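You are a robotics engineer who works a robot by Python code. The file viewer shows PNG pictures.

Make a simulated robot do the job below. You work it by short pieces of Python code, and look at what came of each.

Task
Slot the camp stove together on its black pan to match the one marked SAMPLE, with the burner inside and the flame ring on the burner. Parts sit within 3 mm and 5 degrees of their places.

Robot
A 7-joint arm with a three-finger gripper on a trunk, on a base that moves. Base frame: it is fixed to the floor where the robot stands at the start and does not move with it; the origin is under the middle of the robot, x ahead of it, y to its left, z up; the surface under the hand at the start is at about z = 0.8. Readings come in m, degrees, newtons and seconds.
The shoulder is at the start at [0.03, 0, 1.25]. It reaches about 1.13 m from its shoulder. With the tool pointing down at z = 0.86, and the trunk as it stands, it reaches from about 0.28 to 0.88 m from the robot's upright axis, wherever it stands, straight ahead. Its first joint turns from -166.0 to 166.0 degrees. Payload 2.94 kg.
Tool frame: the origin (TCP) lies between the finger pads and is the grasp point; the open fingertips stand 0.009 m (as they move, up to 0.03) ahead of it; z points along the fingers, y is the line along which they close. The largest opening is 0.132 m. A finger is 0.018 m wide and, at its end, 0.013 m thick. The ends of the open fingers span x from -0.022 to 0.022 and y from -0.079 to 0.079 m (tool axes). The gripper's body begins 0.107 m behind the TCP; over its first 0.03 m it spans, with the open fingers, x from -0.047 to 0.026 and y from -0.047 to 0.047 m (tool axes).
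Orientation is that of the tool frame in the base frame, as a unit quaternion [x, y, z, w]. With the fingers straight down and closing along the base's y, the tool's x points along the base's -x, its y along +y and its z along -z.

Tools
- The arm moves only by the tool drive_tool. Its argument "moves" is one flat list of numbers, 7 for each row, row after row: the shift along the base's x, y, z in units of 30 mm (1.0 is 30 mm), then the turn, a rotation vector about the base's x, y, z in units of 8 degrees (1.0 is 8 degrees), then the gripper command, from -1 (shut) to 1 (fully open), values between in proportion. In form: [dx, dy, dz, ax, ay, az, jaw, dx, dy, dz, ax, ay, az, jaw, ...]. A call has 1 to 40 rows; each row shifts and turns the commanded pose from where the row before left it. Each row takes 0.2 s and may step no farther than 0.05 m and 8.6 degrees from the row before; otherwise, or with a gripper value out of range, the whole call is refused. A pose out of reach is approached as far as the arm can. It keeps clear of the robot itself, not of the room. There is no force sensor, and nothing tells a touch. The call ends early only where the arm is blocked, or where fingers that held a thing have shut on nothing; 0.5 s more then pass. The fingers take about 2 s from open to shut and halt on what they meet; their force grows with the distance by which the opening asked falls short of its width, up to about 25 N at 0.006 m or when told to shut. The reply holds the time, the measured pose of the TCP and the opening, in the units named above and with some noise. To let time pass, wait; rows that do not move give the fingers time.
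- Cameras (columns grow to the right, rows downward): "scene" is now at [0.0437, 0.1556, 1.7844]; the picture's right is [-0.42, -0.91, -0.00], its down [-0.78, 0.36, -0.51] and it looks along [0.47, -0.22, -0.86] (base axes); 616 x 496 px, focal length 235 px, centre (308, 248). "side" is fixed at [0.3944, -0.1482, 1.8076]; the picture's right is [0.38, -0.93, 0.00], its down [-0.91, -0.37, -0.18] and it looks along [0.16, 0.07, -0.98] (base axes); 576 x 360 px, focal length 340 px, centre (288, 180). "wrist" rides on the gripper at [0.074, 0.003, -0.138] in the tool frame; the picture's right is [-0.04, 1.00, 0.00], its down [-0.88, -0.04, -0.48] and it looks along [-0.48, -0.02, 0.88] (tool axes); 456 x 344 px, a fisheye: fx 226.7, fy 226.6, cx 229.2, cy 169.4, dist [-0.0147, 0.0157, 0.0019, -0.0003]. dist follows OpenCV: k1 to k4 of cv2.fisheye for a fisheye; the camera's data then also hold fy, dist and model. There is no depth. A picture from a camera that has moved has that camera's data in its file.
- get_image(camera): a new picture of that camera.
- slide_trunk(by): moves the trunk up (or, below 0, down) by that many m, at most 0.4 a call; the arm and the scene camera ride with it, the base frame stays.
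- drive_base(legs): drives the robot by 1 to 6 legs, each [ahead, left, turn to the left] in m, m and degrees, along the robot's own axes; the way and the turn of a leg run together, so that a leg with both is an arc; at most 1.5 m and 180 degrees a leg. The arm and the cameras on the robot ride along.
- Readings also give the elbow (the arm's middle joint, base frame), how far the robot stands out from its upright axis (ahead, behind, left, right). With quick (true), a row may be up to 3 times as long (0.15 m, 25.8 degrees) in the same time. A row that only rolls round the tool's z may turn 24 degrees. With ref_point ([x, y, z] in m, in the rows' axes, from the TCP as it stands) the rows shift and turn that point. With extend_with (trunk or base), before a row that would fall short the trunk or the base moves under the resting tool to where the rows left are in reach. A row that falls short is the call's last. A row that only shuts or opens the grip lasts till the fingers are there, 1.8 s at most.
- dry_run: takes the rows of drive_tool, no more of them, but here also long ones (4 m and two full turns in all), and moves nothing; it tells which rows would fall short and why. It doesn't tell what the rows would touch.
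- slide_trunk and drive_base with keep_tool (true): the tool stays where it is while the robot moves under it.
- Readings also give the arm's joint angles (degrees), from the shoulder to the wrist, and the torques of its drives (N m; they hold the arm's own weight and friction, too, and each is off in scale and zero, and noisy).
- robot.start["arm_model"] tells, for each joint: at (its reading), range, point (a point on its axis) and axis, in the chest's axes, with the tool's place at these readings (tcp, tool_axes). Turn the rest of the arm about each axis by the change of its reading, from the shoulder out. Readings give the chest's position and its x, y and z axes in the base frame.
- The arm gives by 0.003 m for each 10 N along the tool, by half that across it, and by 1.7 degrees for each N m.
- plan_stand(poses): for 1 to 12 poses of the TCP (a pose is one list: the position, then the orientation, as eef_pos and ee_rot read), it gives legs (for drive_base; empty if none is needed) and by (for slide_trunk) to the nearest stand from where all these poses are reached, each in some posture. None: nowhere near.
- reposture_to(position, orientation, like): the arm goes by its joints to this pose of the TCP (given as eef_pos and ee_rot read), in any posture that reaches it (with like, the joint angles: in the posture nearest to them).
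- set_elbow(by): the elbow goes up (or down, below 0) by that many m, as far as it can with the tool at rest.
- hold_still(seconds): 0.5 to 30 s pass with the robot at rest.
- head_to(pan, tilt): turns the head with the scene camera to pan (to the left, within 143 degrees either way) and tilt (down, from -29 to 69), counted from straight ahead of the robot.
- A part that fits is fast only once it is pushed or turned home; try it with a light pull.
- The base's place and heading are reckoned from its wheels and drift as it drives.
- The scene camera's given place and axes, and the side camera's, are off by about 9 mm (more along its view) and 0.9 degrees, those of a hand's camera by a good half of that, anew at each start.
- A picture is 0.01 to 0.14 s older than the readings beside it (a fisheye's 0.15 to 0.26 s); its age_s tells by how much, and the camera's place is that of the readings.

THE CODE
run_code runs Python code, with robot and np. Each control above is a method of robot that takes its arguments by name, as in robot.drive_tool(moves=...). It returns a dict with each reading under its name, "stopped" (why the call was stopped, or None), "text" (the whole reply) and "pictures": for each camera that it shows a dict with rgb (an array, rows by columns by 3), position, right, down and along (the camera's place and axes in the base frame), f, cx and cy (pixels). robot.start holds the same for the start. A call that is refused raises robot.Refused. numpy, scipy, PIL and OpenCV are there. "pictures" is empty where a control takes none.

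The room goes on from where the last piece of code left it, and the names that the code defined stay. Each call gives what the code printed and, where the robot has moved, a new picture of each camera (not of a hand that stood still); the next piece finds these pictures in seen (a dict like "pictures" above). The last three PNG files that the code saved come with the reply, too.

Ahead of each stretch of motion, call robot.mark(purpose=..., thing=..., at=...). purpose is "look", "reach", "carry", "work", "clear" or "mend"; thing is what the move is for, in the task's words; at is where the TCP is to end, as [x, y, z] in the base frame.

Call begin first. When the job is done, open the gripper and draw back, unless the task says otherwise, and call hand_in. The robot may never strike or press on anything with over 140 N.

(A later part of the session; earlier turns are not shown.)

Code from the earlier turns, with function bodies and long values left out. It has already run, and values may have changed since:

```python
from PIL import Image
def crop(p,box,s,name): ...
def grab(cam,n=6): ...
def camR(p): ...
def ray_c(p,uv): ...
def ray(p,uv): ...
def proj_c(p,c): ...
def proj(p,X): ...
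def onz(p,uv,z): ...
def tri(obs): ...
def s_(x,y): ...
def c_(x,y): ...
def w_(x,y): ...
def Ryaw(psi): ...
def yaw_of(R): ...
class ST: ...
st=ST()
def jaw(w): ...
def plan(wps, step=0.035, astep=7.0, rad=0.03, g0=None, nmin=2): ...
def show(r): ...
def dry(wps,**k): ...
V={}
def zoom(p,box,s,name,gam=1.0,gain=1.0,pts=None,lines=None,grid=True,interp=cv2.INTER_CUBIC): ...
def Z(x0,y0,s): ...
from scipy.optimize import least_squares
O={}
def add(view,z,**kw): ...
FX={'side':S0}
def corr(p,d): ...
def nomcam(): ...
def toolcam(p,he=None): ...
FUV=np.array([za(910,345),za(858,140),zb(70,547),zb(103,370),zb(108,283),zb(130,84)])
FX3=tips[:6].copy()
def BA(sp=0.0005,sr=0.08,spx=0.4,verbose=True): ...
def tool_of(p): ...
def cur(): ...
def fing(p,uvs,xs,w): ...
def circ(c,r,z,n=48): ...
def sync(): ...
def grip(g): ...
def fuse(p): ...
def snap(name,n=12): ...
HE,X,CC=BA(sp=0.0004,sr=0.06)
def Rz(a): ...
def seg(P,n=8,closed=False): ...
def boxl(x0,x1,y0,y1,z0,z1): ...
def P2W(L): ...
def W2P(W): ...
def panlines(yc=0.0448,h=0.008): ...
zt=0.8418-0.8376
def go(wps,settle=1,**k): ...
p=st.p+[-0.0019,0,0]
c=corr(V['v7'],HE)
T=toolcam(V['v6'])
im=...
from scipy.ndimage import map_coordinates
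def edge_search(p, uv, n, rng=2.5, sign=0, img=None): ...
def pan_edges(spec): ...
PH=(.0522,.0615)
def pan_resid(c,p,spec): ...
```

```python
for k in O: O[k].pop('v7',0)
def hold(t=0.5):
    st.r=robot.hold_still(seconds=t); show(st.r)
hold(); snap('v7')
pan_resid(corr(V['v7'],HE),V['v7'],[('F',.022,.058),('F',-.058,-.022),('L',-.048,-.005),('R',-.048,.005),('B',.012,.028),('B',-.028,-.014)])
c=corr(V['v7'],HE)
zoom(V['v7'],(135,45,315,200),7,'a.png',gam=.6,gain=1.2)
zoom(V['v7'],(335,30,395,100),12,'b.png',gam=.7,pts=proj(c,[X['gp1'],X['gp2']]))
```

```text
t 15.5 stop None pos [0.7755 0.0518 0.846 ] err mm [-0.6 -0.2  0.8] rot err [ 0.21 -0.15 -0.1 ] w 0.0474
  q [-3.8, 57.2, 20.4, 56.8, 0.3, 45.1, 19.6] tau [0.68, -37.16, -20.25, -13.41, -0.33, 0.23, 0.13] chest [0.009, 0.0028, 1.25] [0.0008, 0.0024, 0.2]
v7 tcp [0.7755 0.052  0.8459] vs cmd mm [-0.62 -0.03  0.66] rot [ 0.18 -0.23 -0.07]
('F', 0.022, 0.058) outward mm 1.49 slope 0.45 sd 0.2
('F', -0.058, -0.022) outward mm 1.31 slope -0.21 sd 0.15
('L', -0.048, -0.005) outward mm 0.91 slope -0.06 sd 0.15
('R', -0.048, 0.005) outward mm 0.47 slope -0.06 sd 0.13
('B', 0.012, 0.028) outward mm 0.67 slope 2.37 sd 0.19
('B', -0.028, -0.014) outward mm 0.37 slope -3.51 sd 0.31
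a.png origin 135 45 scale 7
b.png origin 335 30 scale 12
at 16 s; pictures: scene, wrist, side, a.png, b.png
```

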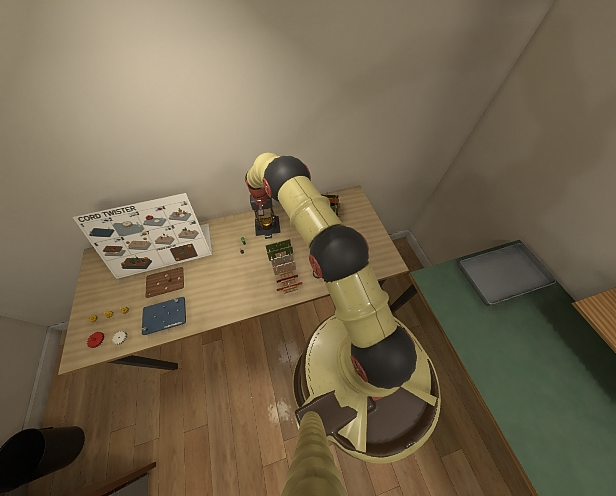

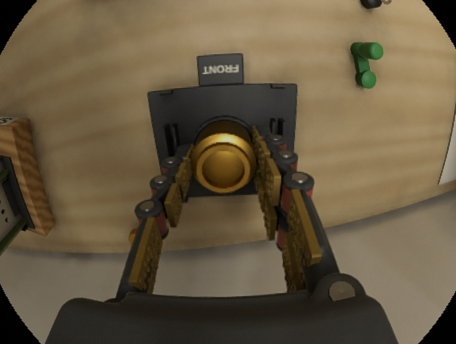

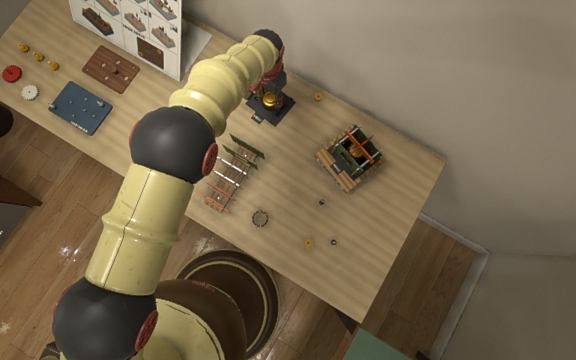

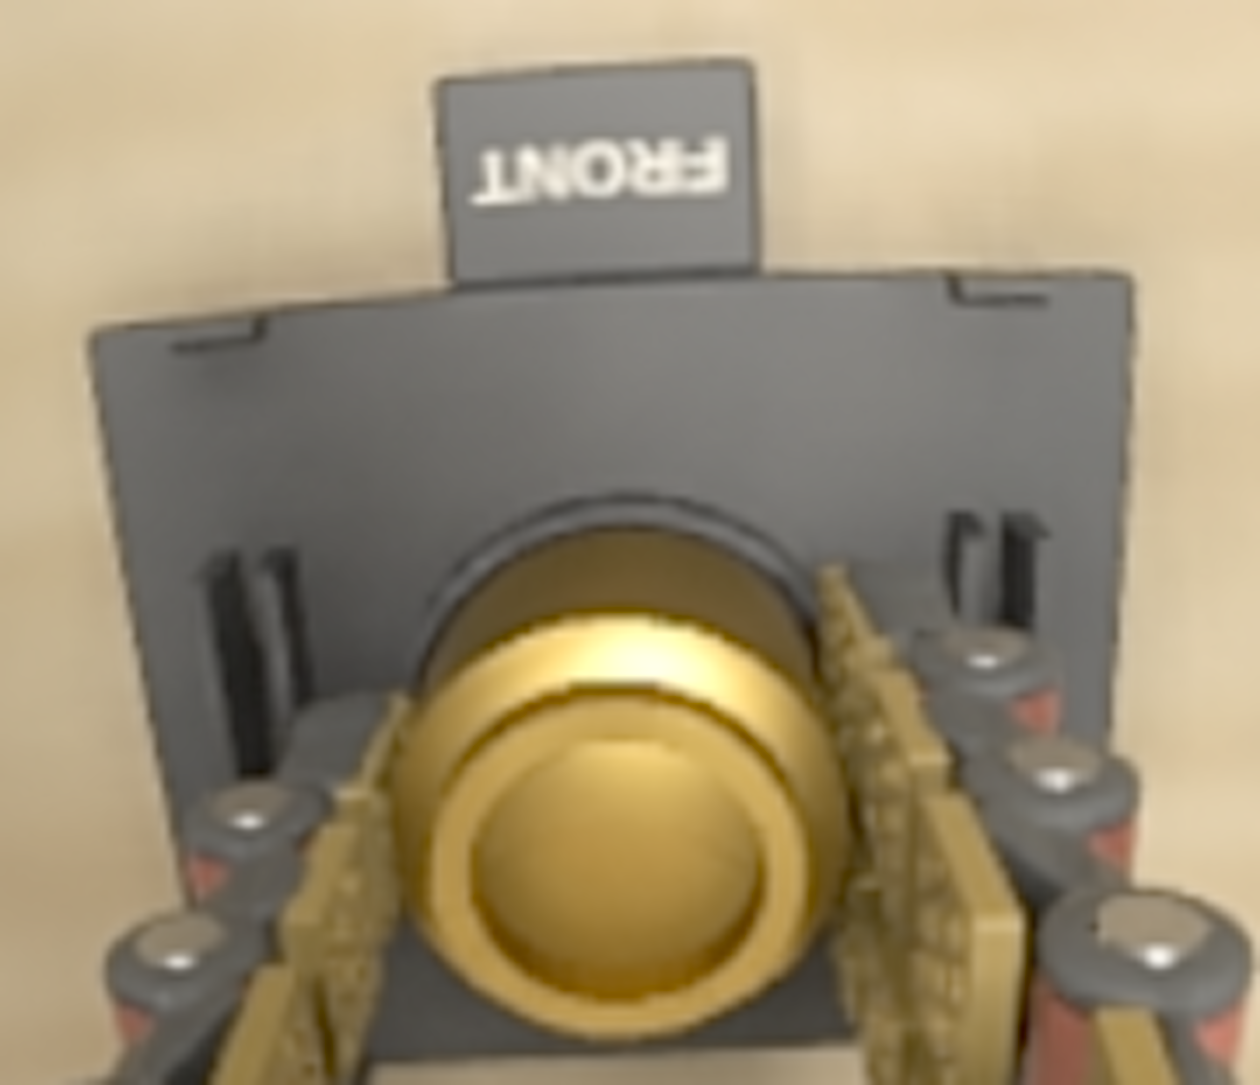

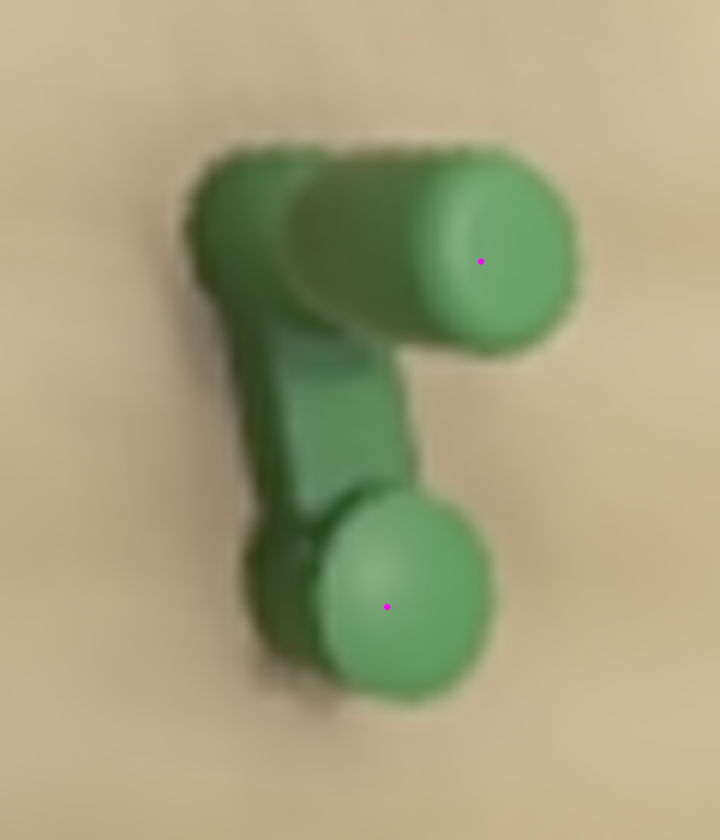

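```python
add('v7',Z(135,45,7),pFR=(88,331),pFL=(1135,272),tabR=(433,79),tabL=(753,59))
add('v7',Z(335,30,12),gp2=(502,252),gp1=(406,595))
LAG={'v1','v2','v3','v4','v5','v6'}
def BA(sp=0.0003,sr=0.05,spx=0.4,verbose=True):
    names=[k for k in O if len(O[k])>=2]; views=sorted({v for k in names for v in O[k]})
    base=lambda v: V[v] if v in V else FX[v]
    X0=np.array([tri([(base(v),uv) for v,uv in O[k].items()])[0] for k in names])
    idx={v:[i for i,k in enumerate(names) if v in O[k]] for v in views}; uv={v:np.array([O[names[i]][v] for i in idx[v]]) for v in views}
    nv=len(views)
    def cams(x):
        return {v:corr(base(v),(x[:6] if v in V else 0)+x[6+6*i:12+6*i]) for i,v in enumerate(views)}
    def f(x):
        X=x[6+6*nv:-1].reshape(-1,3); c=cams(x); r=[x[:3]/0.004,x[3:6]/np.radians(.5),[x[-1]/0.0006]]
        r.append(((proj(toolcam(V['v1'],x[:6]),FX3+[0,0,x[-1]])-FUV)/0.6).ravel())
        for i,v in enumerate(views):
            d=x[6+6*i:12+6*i]; a,b=(.012,1) if v not in V else (.002,.2) if v in LAG else (sp,sr); r+=[d[:3]/a,d[3:]/np.radians(b)]
        for v in views: r.append(((proj(c[v],X[idx[v]])-uv[v])/spx).ravel())
        return np.concatenate(r)
    s=least_squares(f,np.r_[np.zeros(6+6*nv),X0.ravel(),0],loss='soft_l1',f_scale=2,x_scale=1e-3,max_nfev=30)
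    X=dict(zip(names,s.x[6+6*nv:-1].reshape(-1,3))); c=cams(s.x); sd=np.sqrt(np.diag(np.linalg.inv(s.jac.T@s.jac)))
    print('he mm',s.x[:3]*1e3,'+-',sd[:3]*1e3,'deg',np.degrees(s.x[3:6]),'+-',np.degrees(sd[3:6]),'dz tip',s.x[-1])
    for i,v in enumerate(views): print(v,'world',np.round(camR(base(v))@s.x[6+6*i:9+6*i]*1e3,2),np.round(np.degrees(camR(base(v))@s.x[9+6*i:12+6*i]),2))
    if verbose:
        for j,k in enumerate(names):
            if verbose is True or k in verbose: print(k,X[k],np.round(sd[6+6*nv+3*j:9+6*nv+3*j]*1e3,1),{v:float(np.round(np.linalg.norm(proj(c[v],X[k])[0]-u),1)) for v,u in O[k].items()})
    return s.x[:6],X,c
HE,X,CC=BA()
RG,e=tri([(CC['side'],s_(451,793)),(CC['v0'],w_(755,167)),(CC['v2'],Z(0,0,3)(298,149)),(CC['v3'],Z(0,10,6)(69,512))]); print(RG,e)
ims=[]
for v in('v0','v2','v3'):
    u=proj(CC[v],RG)[0]; u[0]=max(u[0],22); ims.append(zoom(V[v],(int(u[0])-22,int(u[1])-22,int(u[0])+22,int(u[1])+22),11,None,gam=.6,lines=[proj(CC[v],circ(RG,r,RG[2]+z)) for r,z in((.024,-.006),(.024,.006))]))
Image.fromarray(np.hstack(ims)).save('a.png')
```

```text
he mm [ 3.3592 -2.8043  0.8622] +- [0.4292 0.6032 0.7431] deg [-0.345   0.3546  0.351 ] +- [0.1828 0.1076 0.1128] dz tip -2.1988461053096777e-05
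side world [  4.87 -11.58   9.88] [-0.29 -0.02  0.46]
v0 world [-0.02  0.05  0.01] [ 0.01 -0.01  0.  ]
v1 world [-0.94 -0.61  0.63] [0.06 0.11 0.33]
v2 world [ 2.06  0.88 -0.72] [ 0.17  0.   -0.03]
v3 world [-0.94 -0.43  1.02] [-0.12  0.03  0.  ]
v4 world [-0.15  0.73  1.04] [-0.07 -0.03 -0.15]
v6 world [-0.29  0.38  1.52] [ 0.01 -0.01  0.02]
v7 world [ 0.02 -0.06 -0.09] [-0.01 -0.    0.  ]
gear1 [ 0.4178 -0.2197  0.811 ] [0.8 0.8 1.4] {'v0': 0.1, 'v1': 0.0, 'v2': 0.1, 'side': 0.0}
screwN [0.4377 0.0775 0.8048] [0.8 0.9 1.4] {'v0': 0.1, 'side': 0.2, 'v3': 0.2, 'v4': 0.1}
hookA [ 0.5446 -0.213   0.8037] [0.8 0.7 1.4] {'v0': 0.0, 'v1': 0.1, 'v2': 0.2, 'side': 0.0, 'v3': 0.1}
hookB [ 0.4478 -0.2885  0.8031] [0.9 0.8 1.5] {'v0': 0.1, 'v1': 0.2, 'v2': 0.2, 'side': 0.1}
gp1 [0.7507 0.1903 0.8088] [0.6 0.7 1.3] {'v1': 1.0, 'v2': 0.2, 'side': 0.2, 'v3': 0.4, 'v6': 0.1, 'v4': 0.3, 'v7': 0.1}
gp2 [0.7247 0.1903 0.8275] [0.6 0.7 1.2] {'v2': 0.2, 'v3': 0.3, 'v6': 0.0, 'v4': 0.3, 'v7': 0.2}
gear2 [ 0.8488 -0.0799  0.8124] [1.4 0.8 2. ] {'v0': 0.1, 'v2': 0.1, 'side': 0.2}
sFR [ 0.6356 -0.2756  0.8293] [1.1 0.8 1.8] {'v0': 0.0, 'v1': 0.0}
stabR [ 0.6345 -0.2249  0.8276] [1.1 0.7 1.8] {'v0': 0.2, 'v1': 0.1}
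stabL [ 0.6509 -0.1937  0.8298] [1.1 0.7 1.9] {'v0': 0.3, 'v1': 0.2}
cross [ 0.7133 -0.2467  0.9249] [1.4 0.8 1.6] {'v0': 0.5, 'v1': 0.3}
sorR [ 0.6846 -0.2957  0.9244] [1.3 0.8 1.6] {'v0': 0.7, 'v1': 0.4}
sorL [ 0.739  -0.1966  0.9242] [1.5 0.8 1.7] {'v0': 0.4, 'v1': 0.2}
sredB [ 0.7535 -0.2693  0.9247] [1.6 0.9 1.7] {'v0': 0.3, 'v1': 0.2}
sredF [ 0.6681 -0.2228  0.9247] [1.2 0.8 1.6] {'v0': 0.7, 'v1': 0.4}
sgFL [ 0.7064 -0.1797  0.9105] [1.3 0.8 1.8] {'v0': 0.6, 'v1': 0.3}
sgBL [ 0.7691 -0.2137  0.9111] [1.7 0.8 1.8] {'v0': 0.2, 'v1': 0.1}
sgBR [ 0.7158 -0.3136  0.9092] [1.4 0.9 1.7] {'v0': 0.2, 'v1': 0.1}
sFL [ 0.6943 -0.167   0.8289] [1.3 0.8 2.1] {'v0': 0.5, 'v1': 0.3}
s1L [0.5016 0.1159 0.8849] [0.7 0.9 1.4] {'v0': 0.4, 'side': 0.7, 'v3': 0.2}
s1R [0.4876 0.0207 0.8844] [0.6 0.7 1.2] {'v0': 0.1, 'v2': 0.2, 'side': 0.2, 'v3': 0.1}
s2L [0.5392 0.1107 0.8849] [0.6 0.6 1.2] {'v0': 0.3, 'v2': 0.2, 'side': 0.5, 'v3': 0.2, 'v4': 0.2}
s2R [0.5252 0.0152 0.8846] [0.6 0.7 1.2] {'v0': 0.1, 'v2': 0.1, 'side': 0.2, 'v3': 0.1}
g1L [0.5781 0.1139 0.8849] [0.6 0.6 1.2] {'v0': 0.4, 'v2': 0.2, 'side': 0.3, 'v3': 0.5, 'v4': 0.4}
g1R [0.5618 0.0016 0.8845] [0.6 0.7 1.2] {'v0': 0.6, 'v2': 0.0, 'v3': 0.4}
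burn [0.6047 0.2376 0.839 ] [0.8 0.7 1.6] {'v0': 0.5, 'v2': 0.3, 'side': 0.2, 'v3': 0.1, 'v4': 0.1}
pFR [0.7084 0.0081 0.8004] [0.6 0.6 1.4] {'v1': 0.2, 'v2': 0.2, 'side': 0.1, 'v6': 0.1, 'v7': 0.1}
pFL [0.7423 0.1264 0.7995] [0.6 0.6 1.5] {'v1': 0.6, 'side': 0.4, 'v3': 0.2, 'v6': 0.3, 'v7': 0.1}
pBL [0.8427 0.0979 0.8011] [1.2 0.8 1.8] {'v1': 0.1, 'side': 0.2, 'v3': 0.1}
pBR [ 0.8089 -0.0209  0.802 ] [1.5 0.7 2.4] {'v1': 0.0, 'v2': 0.1, 'side': 0.1}
tabR [0.6966 0.057  0.8001] [0.5 0.5 1.5] {'v1': 0.1, 'v2': 0.1, 'side': 0.1, 'v6': 0.1, 'v7': 0.2}
tabL [0.7062 0.0907 0.8008] [0.5 0.5 1.6] {'v1': 0.2, 'v2': 0.2, 'side': 0.4, 'v6': 0.1, 'v7': 0.1}
screwF [0.5876 0.0553 0.8073] [0.9 0.8 4.5] {'v2': 0.0, 'side': 0.0}
g2L [0.6156 0.1081 0.884 ] [0.7 0.6 1.2] {'v2': 0.1, 'side': 0.1, 'v3': 0.2, 'v4': 0.2}
g2R [ 0.5996 -0.0043  0.8837] [0.6 0.9 1.3] {'v2': 0.3, 'v3': 0.3, 'v4': 0.2}
orL [0.4273 0.1356 0.8302] [0.8 0.9 1.5] {'v3': 0.2, 'v0': 0.2, 'side': 0.4, 'v4': 0.2}
rdR [0.4501 0.0259 0.8297] [0.9 1.  1.7] {'v3': 0.1, 'v2': 0.1}
rdL [0.4639 0.1235 0.8288] [0.7 0.9 1.4] {'v3': 0.2, 'v0': 0.2, 'side': 0.3, 'v4': 0.1}
[ 0.4286 -0.0618  0.8019] [array([0. , 0.1]), array([-0. ,  0.2]), array([ 0.3, -0.1]), array([-0.1, -0.1])]
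at 16 s; pictures: a.png
```

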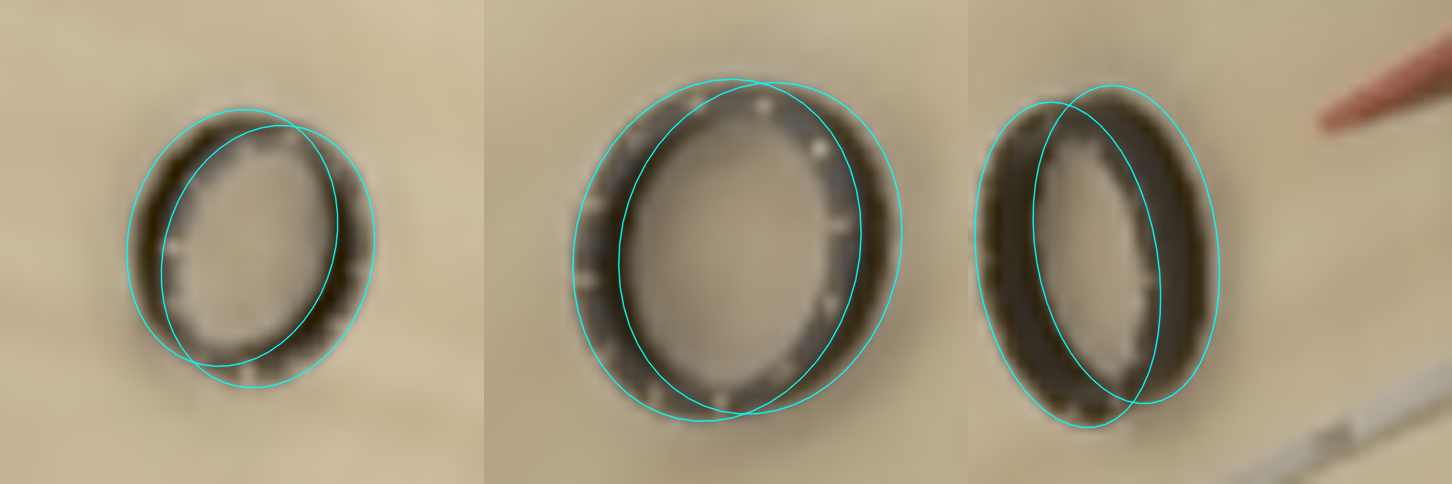

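```python
robot.mark(purpose='clear',thing='burner',at=[0.776,0.052,0.90])
grip(jaw(0.066))
robot.mark(purpose='reach',thing='flame ring',at=[0.4286,-0.0618,0.829])
p=st.p.copy()
wp=[((p[0],p[1],0.95),None,None),((0.4286,-0.0618,0.95),Ryaw(74),None),((0.4286,-0.0618,0.875),None,None)]
dry(wp,rad=.045); go(wp,rad=0.045,settle=3); snap('v8'); zoom(V['v8'],(0,0,456,344),3,'a.png',gam=.8)
```

```text
t 16.5 stop None pos [0.7743 0.0509 0.8458] err mm [-1.8 -1.1  0.6] rot err [ 0.11 -0.02 -0.1 ] w 0.0668
  q [-3.8, 57.2, 20.4, 56.9, 0.2, 45.0, 19.7] tau [-2.12, -38.96, -22.07, -13.66, 0.18, 0.07, 0.3] chest [0.0084, 0.0013, 1.2493] [0.0008, 0.0024, 0.2]
20 every row is in reach
t 22.0 stop None pos [ 0.428  -0.0619  0.875 ] err mm [-0.6 -0.1  0. ] rot err [-0.23  0.11 -0.26] w 0.0668
  q [8.9, 15.2, 45.1, 107.8, 0.1, 11.8, -82.8] tau [-2.3, -21.74, -15.27, -8.1, 0.27, 0.4, 0.13] chest [0.0048, 0.0005, 1.2487] [0.0008, 0.0024, 0.2]
v8 tcp [ 0.428  -0.0618  0.8751] vs cmd mm [-0.57 -0.03  0.13] rot [-0.09  0.16 -0.24]
a.png origin 0 0 scale 3
at 22 s; pictures: scene, wrist, side, a.png
```

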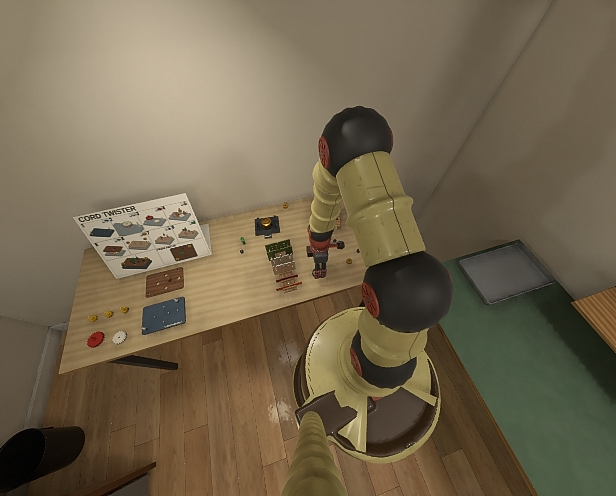

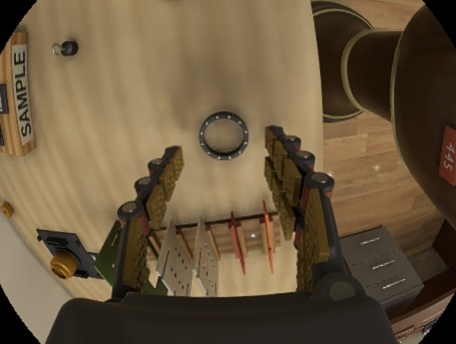

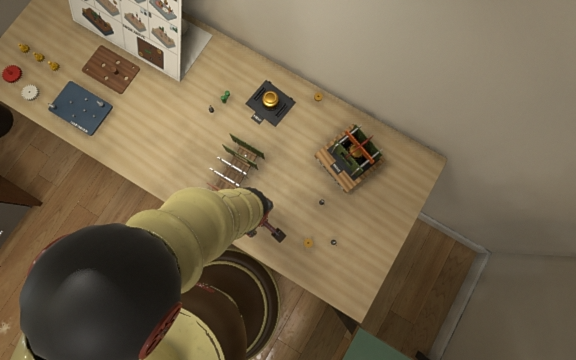

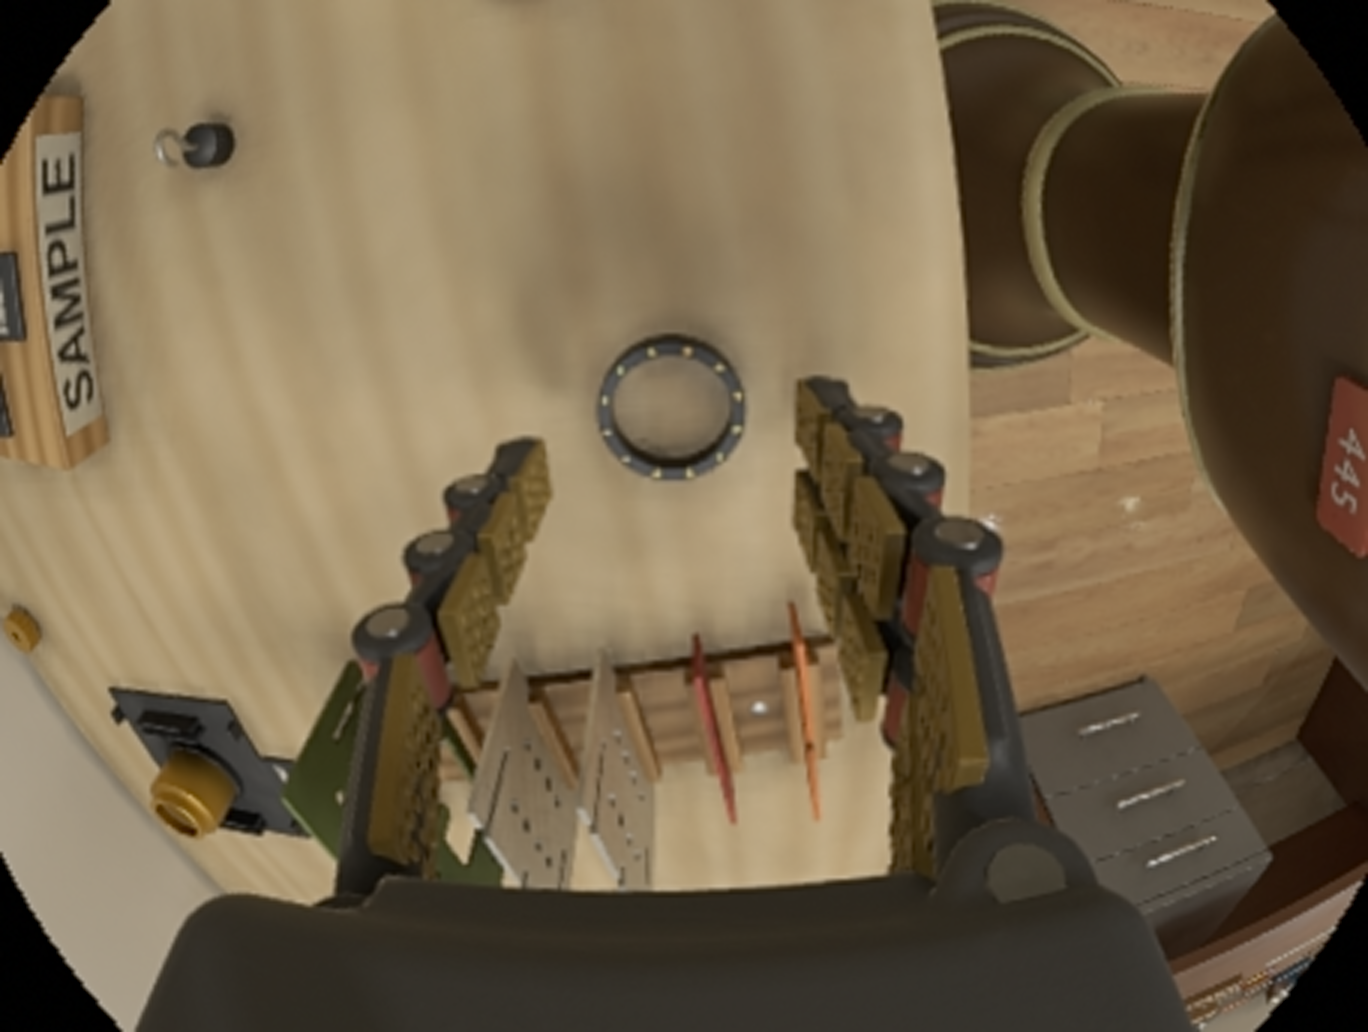

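```python
zoom(V['v8'],(190,102,260,170),14,'a.png',gam=.7)
zoom(V['v8'],(145,190,295,300),9,'b.png',gam=.8)
zoom(V['v8'],(0,195,125,295),10,'c.png',gam=.6)
```

```text
a.png origin 190 102 scale 14
b.png origin 145 190 scale 9
c.png origin 0 195 scale 10
at 22 s; pictures: a.png, b.png, c.png
```

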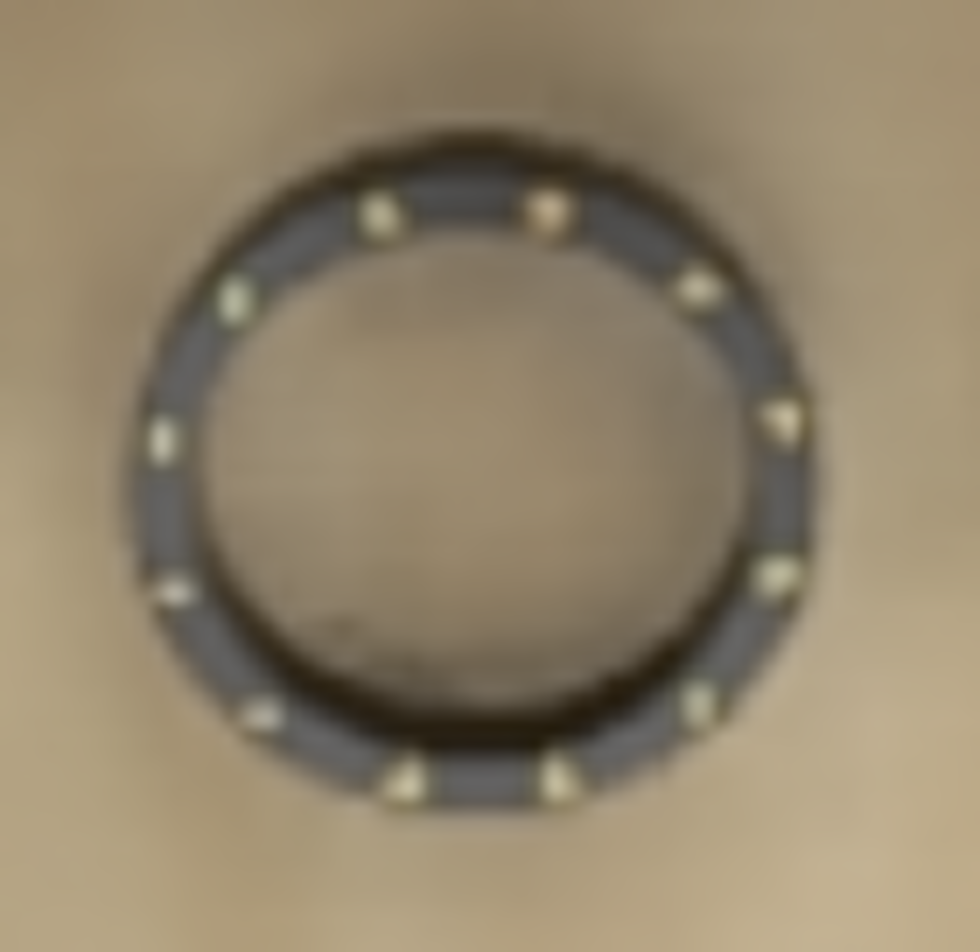

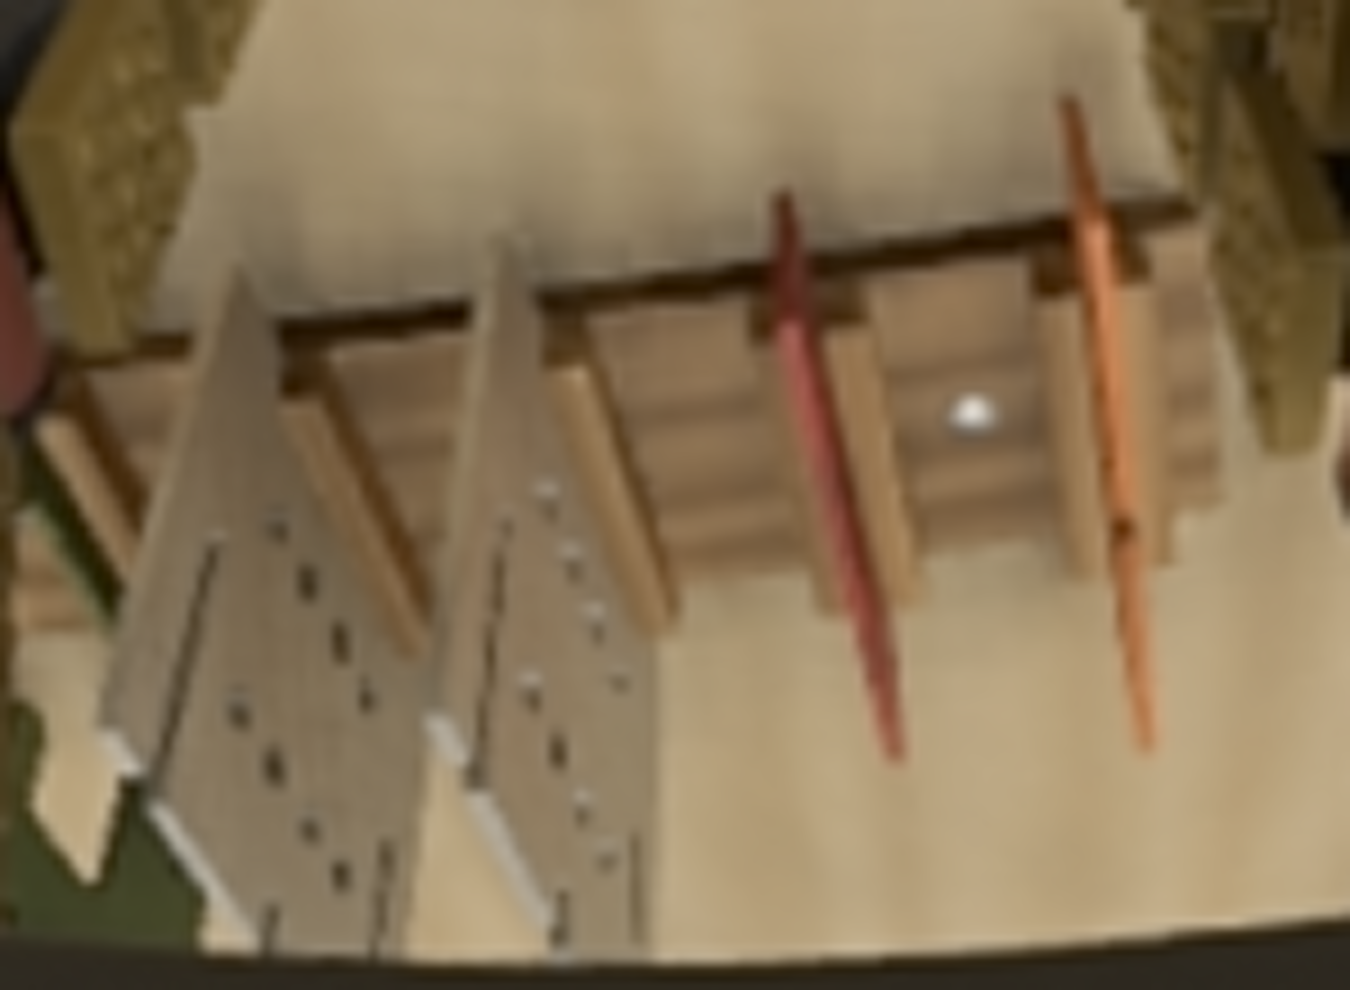

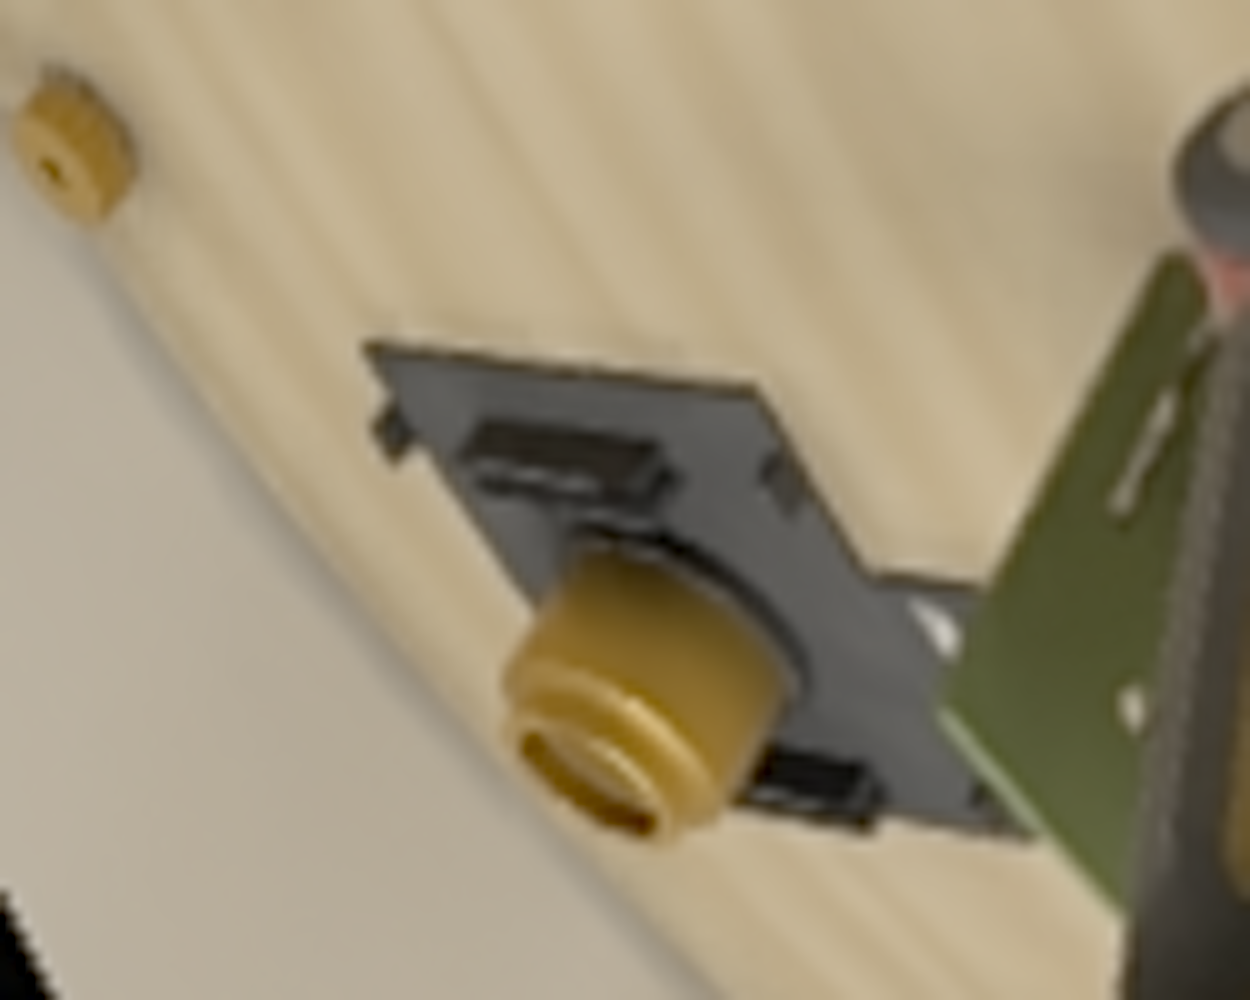

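```python
add('v8',Z(145,190,9),screwN=(971,412),s1R=(434,714),s2R=(106,730),rdR=(793,318),rdL=(897,767),orR=(1094,222),orL=(1146,755))
add('v8',Z(0,195,10),gear2=(52,172),pBR=(360,346),pFR=(757,388),g2R=(938,705))
add('v8',Z(0,0,3),hookA=(209,145))
add('v8',Z(190,102,14),ring=(474,471)); O['ring'].update(side=np.array(s_(451,793)),v0=np.array(w_(755,167)),v2=np.array(Z(0,0,3)(298,149)),v3=np.array(Z(0,10,6)(69,512)))
HE,X,CC=BA()
RG=X['ring']
z=Z(190,102,14); J=np.array([z(*q) for q in[(380,213),(548,209),(698,289),(782,420),(776,577),(700,706),(557,782),(404,784),(262,715),(172,591),(161,440),(235,300)]])
Jw=onz(CC['v8'],J,RG[2]+.005); print(Jw.mean(0),np.linalg.norm(Jw-Jw.mean(0),axis=1))
ims=[]
for v in('v8','v3'):
    u=proj(CC[v],RG)[0]; u[0]=max(u[0],30); ims.append(zoom(V[v],(int(u[0])-30,int(u[1])-30,int(u[0])+30,int(u[1])+30),12,None,gam=.6,lines=[proj(CC[v],circ(RG,r,RG[2]+z)) for r in(.0232,.0192) for z in(-.0045,.0045)]))
Image.fromarray(np.hstack(ims)).save('a.png')
```

```text
he mm [ 3.3323 -2.8931  0.7249] +- [0.325  0.4459 0.7054] deg [-0.3542  0.3813  0.3862] +- [0.0987 0.0756 0.0749] dz tip -1.53064009966232e-05
side world [ 4.61 -8.38 10.11] [-0.43 -0.02  0.39]
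v0 world [-0.03  0.16 -0.03] [ 0.03  0.   -0.  ]
v1 world [-1.22 -0.67  0.52] [0.06 0.11 0.3 ]
v2 world [ 2.07  1.31 -0.94] [ 0.13  0.01 -0.07]
v3 world [-0.67 -0.56  1.11] [-0.13  0.02 -0.04]
v4 world [0.05 0.69 1.11] [-0.14 -0.07 -0.16]
v6 world [-0.23  0.41  1.42] [ 0.02 -0.01  0.04]
v7 world [ 0.08 -0.02 -0.12] [-0.   -0.01  0.  ]
v8 world [-0.05 -0.16  0.06] [-0.01 -0.    0.01]
gear1 [ 0.4176 -0.2192  0.811 ] [0.6 0.6 1.3] {'v0': 0.0, 'v1': 0.0, 'v2': 0.0, 'side': 0.0}
screwN [0.4379 0.0773 0.8047] [0.5 0.6 1. ] {'v0': 0.4, 'side': 0.4, 'v3': 0.1, 'v4': 0.1, 'v8': 0.5}
hookA [ 0.5444 -0.2123  0.8037] [0.5 0.5 1.1] {'v0': 0.1, 'v1': 0.2, 'v2': 0.3, 'side': 0.1, 'v3': 0.0, 'v8': 0.4}
hookB [ 0.4476 -0.288   0.8031] [0.6 0.6 1.4] {'v0': 0.1, 'v1': 0.2, 'v2': 0.1, 'side': 0.1}
gp1 [0.7506 0.1902 0.8094] [0.6 0.6 1.2] {'v1': 1.1, 'v2': 0.3, 'side': 0.3, 'v3': 0.4, 'v6': 0.1, 'v4': 0.3, 'v7': 0.1}
gp2 [0.7247 0.1902 0.8281] [0.5 0.6 1.1] {'v2': 0.3, 'v3': 0.3, 'v6': 0.1, 'v4': 0.3, 'v7': 0.2}
gear2 [ 0.8486 -0.0798  0.8126] [1.3 0.7 1.4] {'v0': 0.0, 'v2': 0.0, 'side': 0.1, 'v8': 0.1}
sFR [ 0.6352 -0.2752  0.8296] [0.9 0.8 1.6] {'v0': 0.0, 'v1': 0.0}
stabR [ 0.6341 -0.2246  0.828 ] [0.9 0.7 1.6] {'v0': 0.2, 'v1': 0.1}
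stabL [ 0.6506 -0.1935  0.8303] [0.9 0.7 1.7] {'v0': 0.3, 'v1': 0.2}
cross [ 0.7128 -0.2465  0.9251] [1.2 0.8 1.4] {'v0': 0.5, 'v1': 0.3}
sorR [ 0.6841 -0.2955  0.9246] [1.1 0.8 1.5] {'v0': 0.7, 'v1': 0.5}
sorL [ 0.7385 -0.1964  0.9246] [1.3 0.8 1.5] {'v0': 0.4, 'v1': 0.2}
sredB [ 0.7529 -0.2691  0.925 ] [1.4 0.9 1.5] {'v0': 0.3, 'v1': 0.2}
sredF [ 0.6677 -0.2226  0.9249] [1.  0.7 1.5] {'v0': 0.8, 'v1': 0.4}
sgFL [ 0.706  -0.1796  0.9109] [1.1 0.7 1.6] {'v0': 0.5, 'v1': 0.3}
sgBL [ 0.7685 -0.2136  0.9114] [1.5 0.8 1.6] {'v0': 0.1, 'v1': 0.1}
sgBR [ 0.7152 -0.3134  0.9095] [1.2 0.9 1.5] {'v0': 0.2, 'v1': 0.2}
sFL [ 0.6939 -0.1669  0.8294] [1.1 0.7 2. ] {'v0': 0.5, 'v1': 0.3}
s1L [0.5017 0.1163 0.8853] [0.6 0.8 1.2] {'v0': 0.4, 'side': 0.8, 'v3': 0.2}
s1R [0.4877 0.0216 0.885 ] [0.4 0.5 0.9] {'v0': 0.3, 'v2': 0.1, 'side': 0.3, 'v3': 0.1, 'v8': 0.2}
s2L [0.5392 0.1111 0.8855] [0.5 0.6 1. ] {'v0': 0.3, 'v2': 0.2, 'side': 0.5, 'v3': 0.2, 'v4': 0.2}
s2R [0.5252 0.016  0.8852] [0.4 0.5 0.9] {'v0': 0.2, 'v2': 0.1, 'side': 0.2, 'v3': 0.0, 'v8': 0.2}
g1L [0.5781 0.1143 0.8854] [0.5 0.6 1. ] {'v0': 0.4, 'v2': 0.3, 'side': 0.3, 'v3': 0.5, 'v4': 0.4}
g1R [0.5617 0.0022 0.8849] [0.5 0.6 1.1] {'v0': 0.7, 'v2': 0.1, 'v3': 0.3}
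burn [0.6048 0.2375 0.8397] [0.7 0.6 1.3] {'v0': 0.5, 'v2': 0.3, 'side': 0.2, 'v3': 0.0, 'v4': 0.1}
pFR [0.7085 0.008  0.7996] [0.4 0.4 1.1] {'v1': 0.4, 'v2': 0.1, 'side': 0.0, 'v6': 0.0, 'v7': 0.2, 'v8': 0.3}
pFL [0.7422 0.1264 0.8001] [0.6 0.5 1.4] {'v1': 0.6, 'side': 0.4, 'v3': 0.2, 'v6': 0.2, 'v7': 0.1}
pBL [0.8425 0.0978 0.8016] [1.1 0.8 1.6] {'v1': 0.1, 'side': 0.2, 'v3': 0.1}
pBR [ 0.8097 -0.0209  0.8006] [1.1 0.6 1.5] {'v1': 0.1, 'v2': 0.2, 'side': 0.1, 'v8': 0.2}
tabR [0.6966 0.0572 0.8   ] [0.4 0.4 1.4] {'v1': 0.1, 'v2': 0.2, 'side': 0.1, 'v6': 0.1, 'v7': 0.2}
tabL [0.7062 0.0909 0.8007] [0.5 0.4 1.5] {'v1': 0.2, 'v2': 0.2, 'side': 0.4, 'v6': 0.1, 'v7': 0.1}
screwF [0.5876 0.0557 0.807 ] [0.8 0.7 4.4] {'v2': 0.0, 'side': 0.0}
g2L [0.6154 0.1084 0.8846] [0.6 0.6 1. ] {'v2': 0.1, 'side': 0.0, 'v3': 0.2, 'v4': 0.2}
g2R [ 0.5993 -0.0032  0.8848] [0.5 0.5 0.9] {'v2': 0.4, 'v3': 0.2, 'v4': 0.4, 'v8': 0.2}
orR [0.4117 0.0247 0.8309] [0.5 0.7 1. ] {'v3': 0.0, 'v8': 0.0}
orL [0.4277 0.1358 0.8306] [0.6 0.6 1. ] {'v3': 0.2, 'v0': 0.3, 'side': 0.3, 'v4': 0.2, 'v8': 0.4}
rdR [0.4499 0.0269 0.8306] [0.5 0.6 1. ] {'v3': 0.2, 'v2': 0.4, 'v8': 0.6}
rdL [0.4644 0.1241 0.8297] [0.5 0.6 1. ] {'v3': 0.2, 'v0': 0.2, 'side': 0.5, 'v4': 0.1, 'v8': 0.3}
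ring [ 0.4286 -0.0615  0.8019] [0.4 0.5 1.1] {'v8': 0.2, 'side': 0.2, 'v0': 0.3, 'v2': 0.1, 'v3': 0.1}
[ 0.4291 -0.0609  0.8069] [0.0219 0.0219 0.0218 0.022  0.0217 0.022  0.0219 0.0218 0.0218 0.0219 0.0219 0.0219]
at 22 s; pictures: a.png
```

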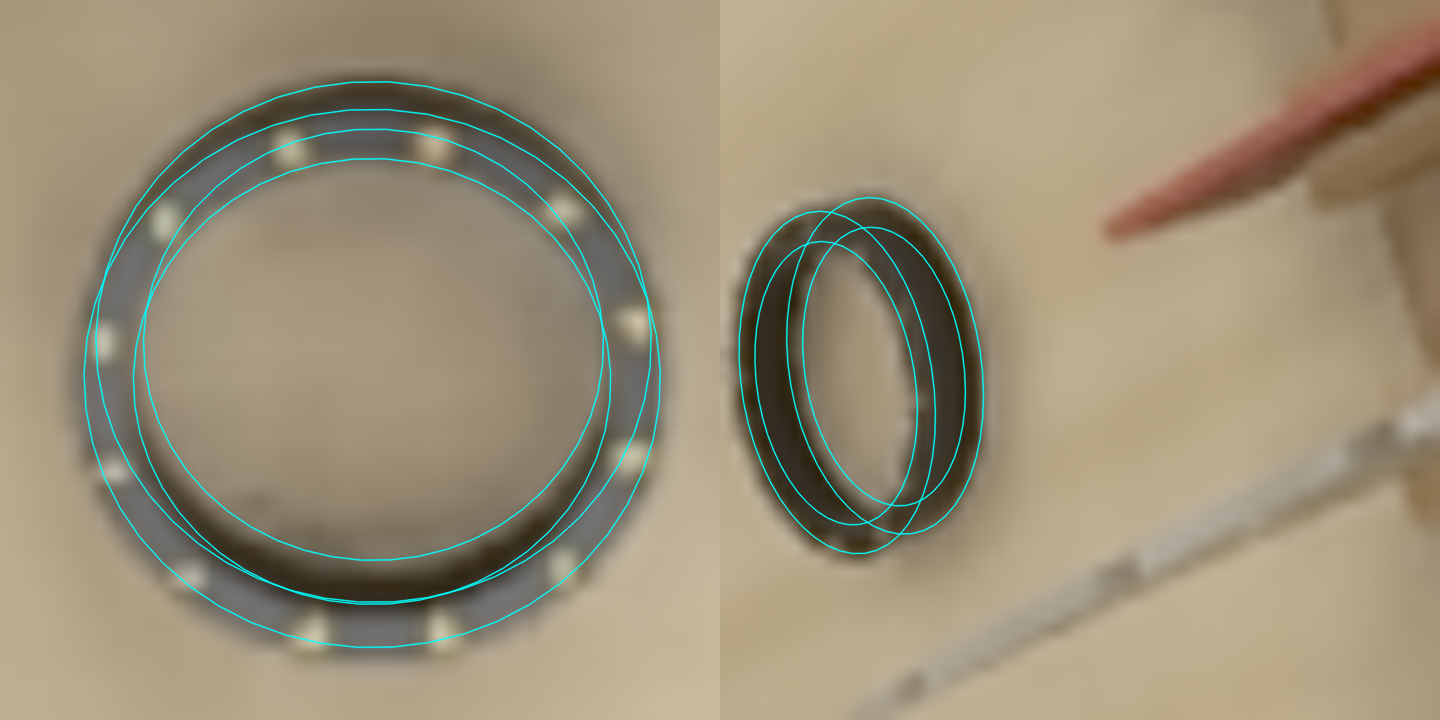

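```python
go([((0.4292,-0.0612,0.829),None,jaw(0.062))],step=0.02,settle=3); snap('v9')
zoom(V['v9'],(150,95,300,205),8,'a.png',gam=.7)
grip(-1); snap('v10')
zoom(V['v10'],(150,95,300,205),8,'b.png',gam=.7)
```

```text
t 23.8 stop None pos [ 0.4289 -0.0615  0.8281] err mm [-0.3 -0.3 -0.9] rot err [ 0.41  0.02 -0.1 ] w 0.0625
  q [9.1, 20.8, 47.6, 103.7, 3.3, 7.8, -86.2] tau [-1.99, -22.97, -13.54, -7.08, 0.24, 0.22, 0.3] chest [0.0051, 0.0005, 1.2487] [0.0008, 0.0024, 0.2]
v9 tcp [ 0.4296 -0.0624  0.8287] vs cmd mm [ 0.42 -1.24 -0.27] rot [ 0.37  0.07 -0.18]
a.png origin 150 95 scale 8
t 25.7 stop None pos [ 0.4298 -0.061   0.8303] err mm [0.6 0.2 1.3] rot err [ 0.16 -0.02 -0.17] w 0.0466
  q [9.0, 20.7, 47.4, 104.0, 1.2, 7.6, -84.0] tau [-2.06, -21.62, -13.79, -6.25, 0.11, 0.44, 0.26] chest [0.0051, 0.0005, 1.2487] [0.0008, 0.0024, 0.2]
v10 tcp [ 0.4294 -0.0611  0.8302] vs cmd mm [0.23 0.12 1.19] rot [ 0.13  0.06 -0.16]
b.png origin 150 95 scale 8
at 26 s; pictures: scene, wrist, side, a.png, b.png
```

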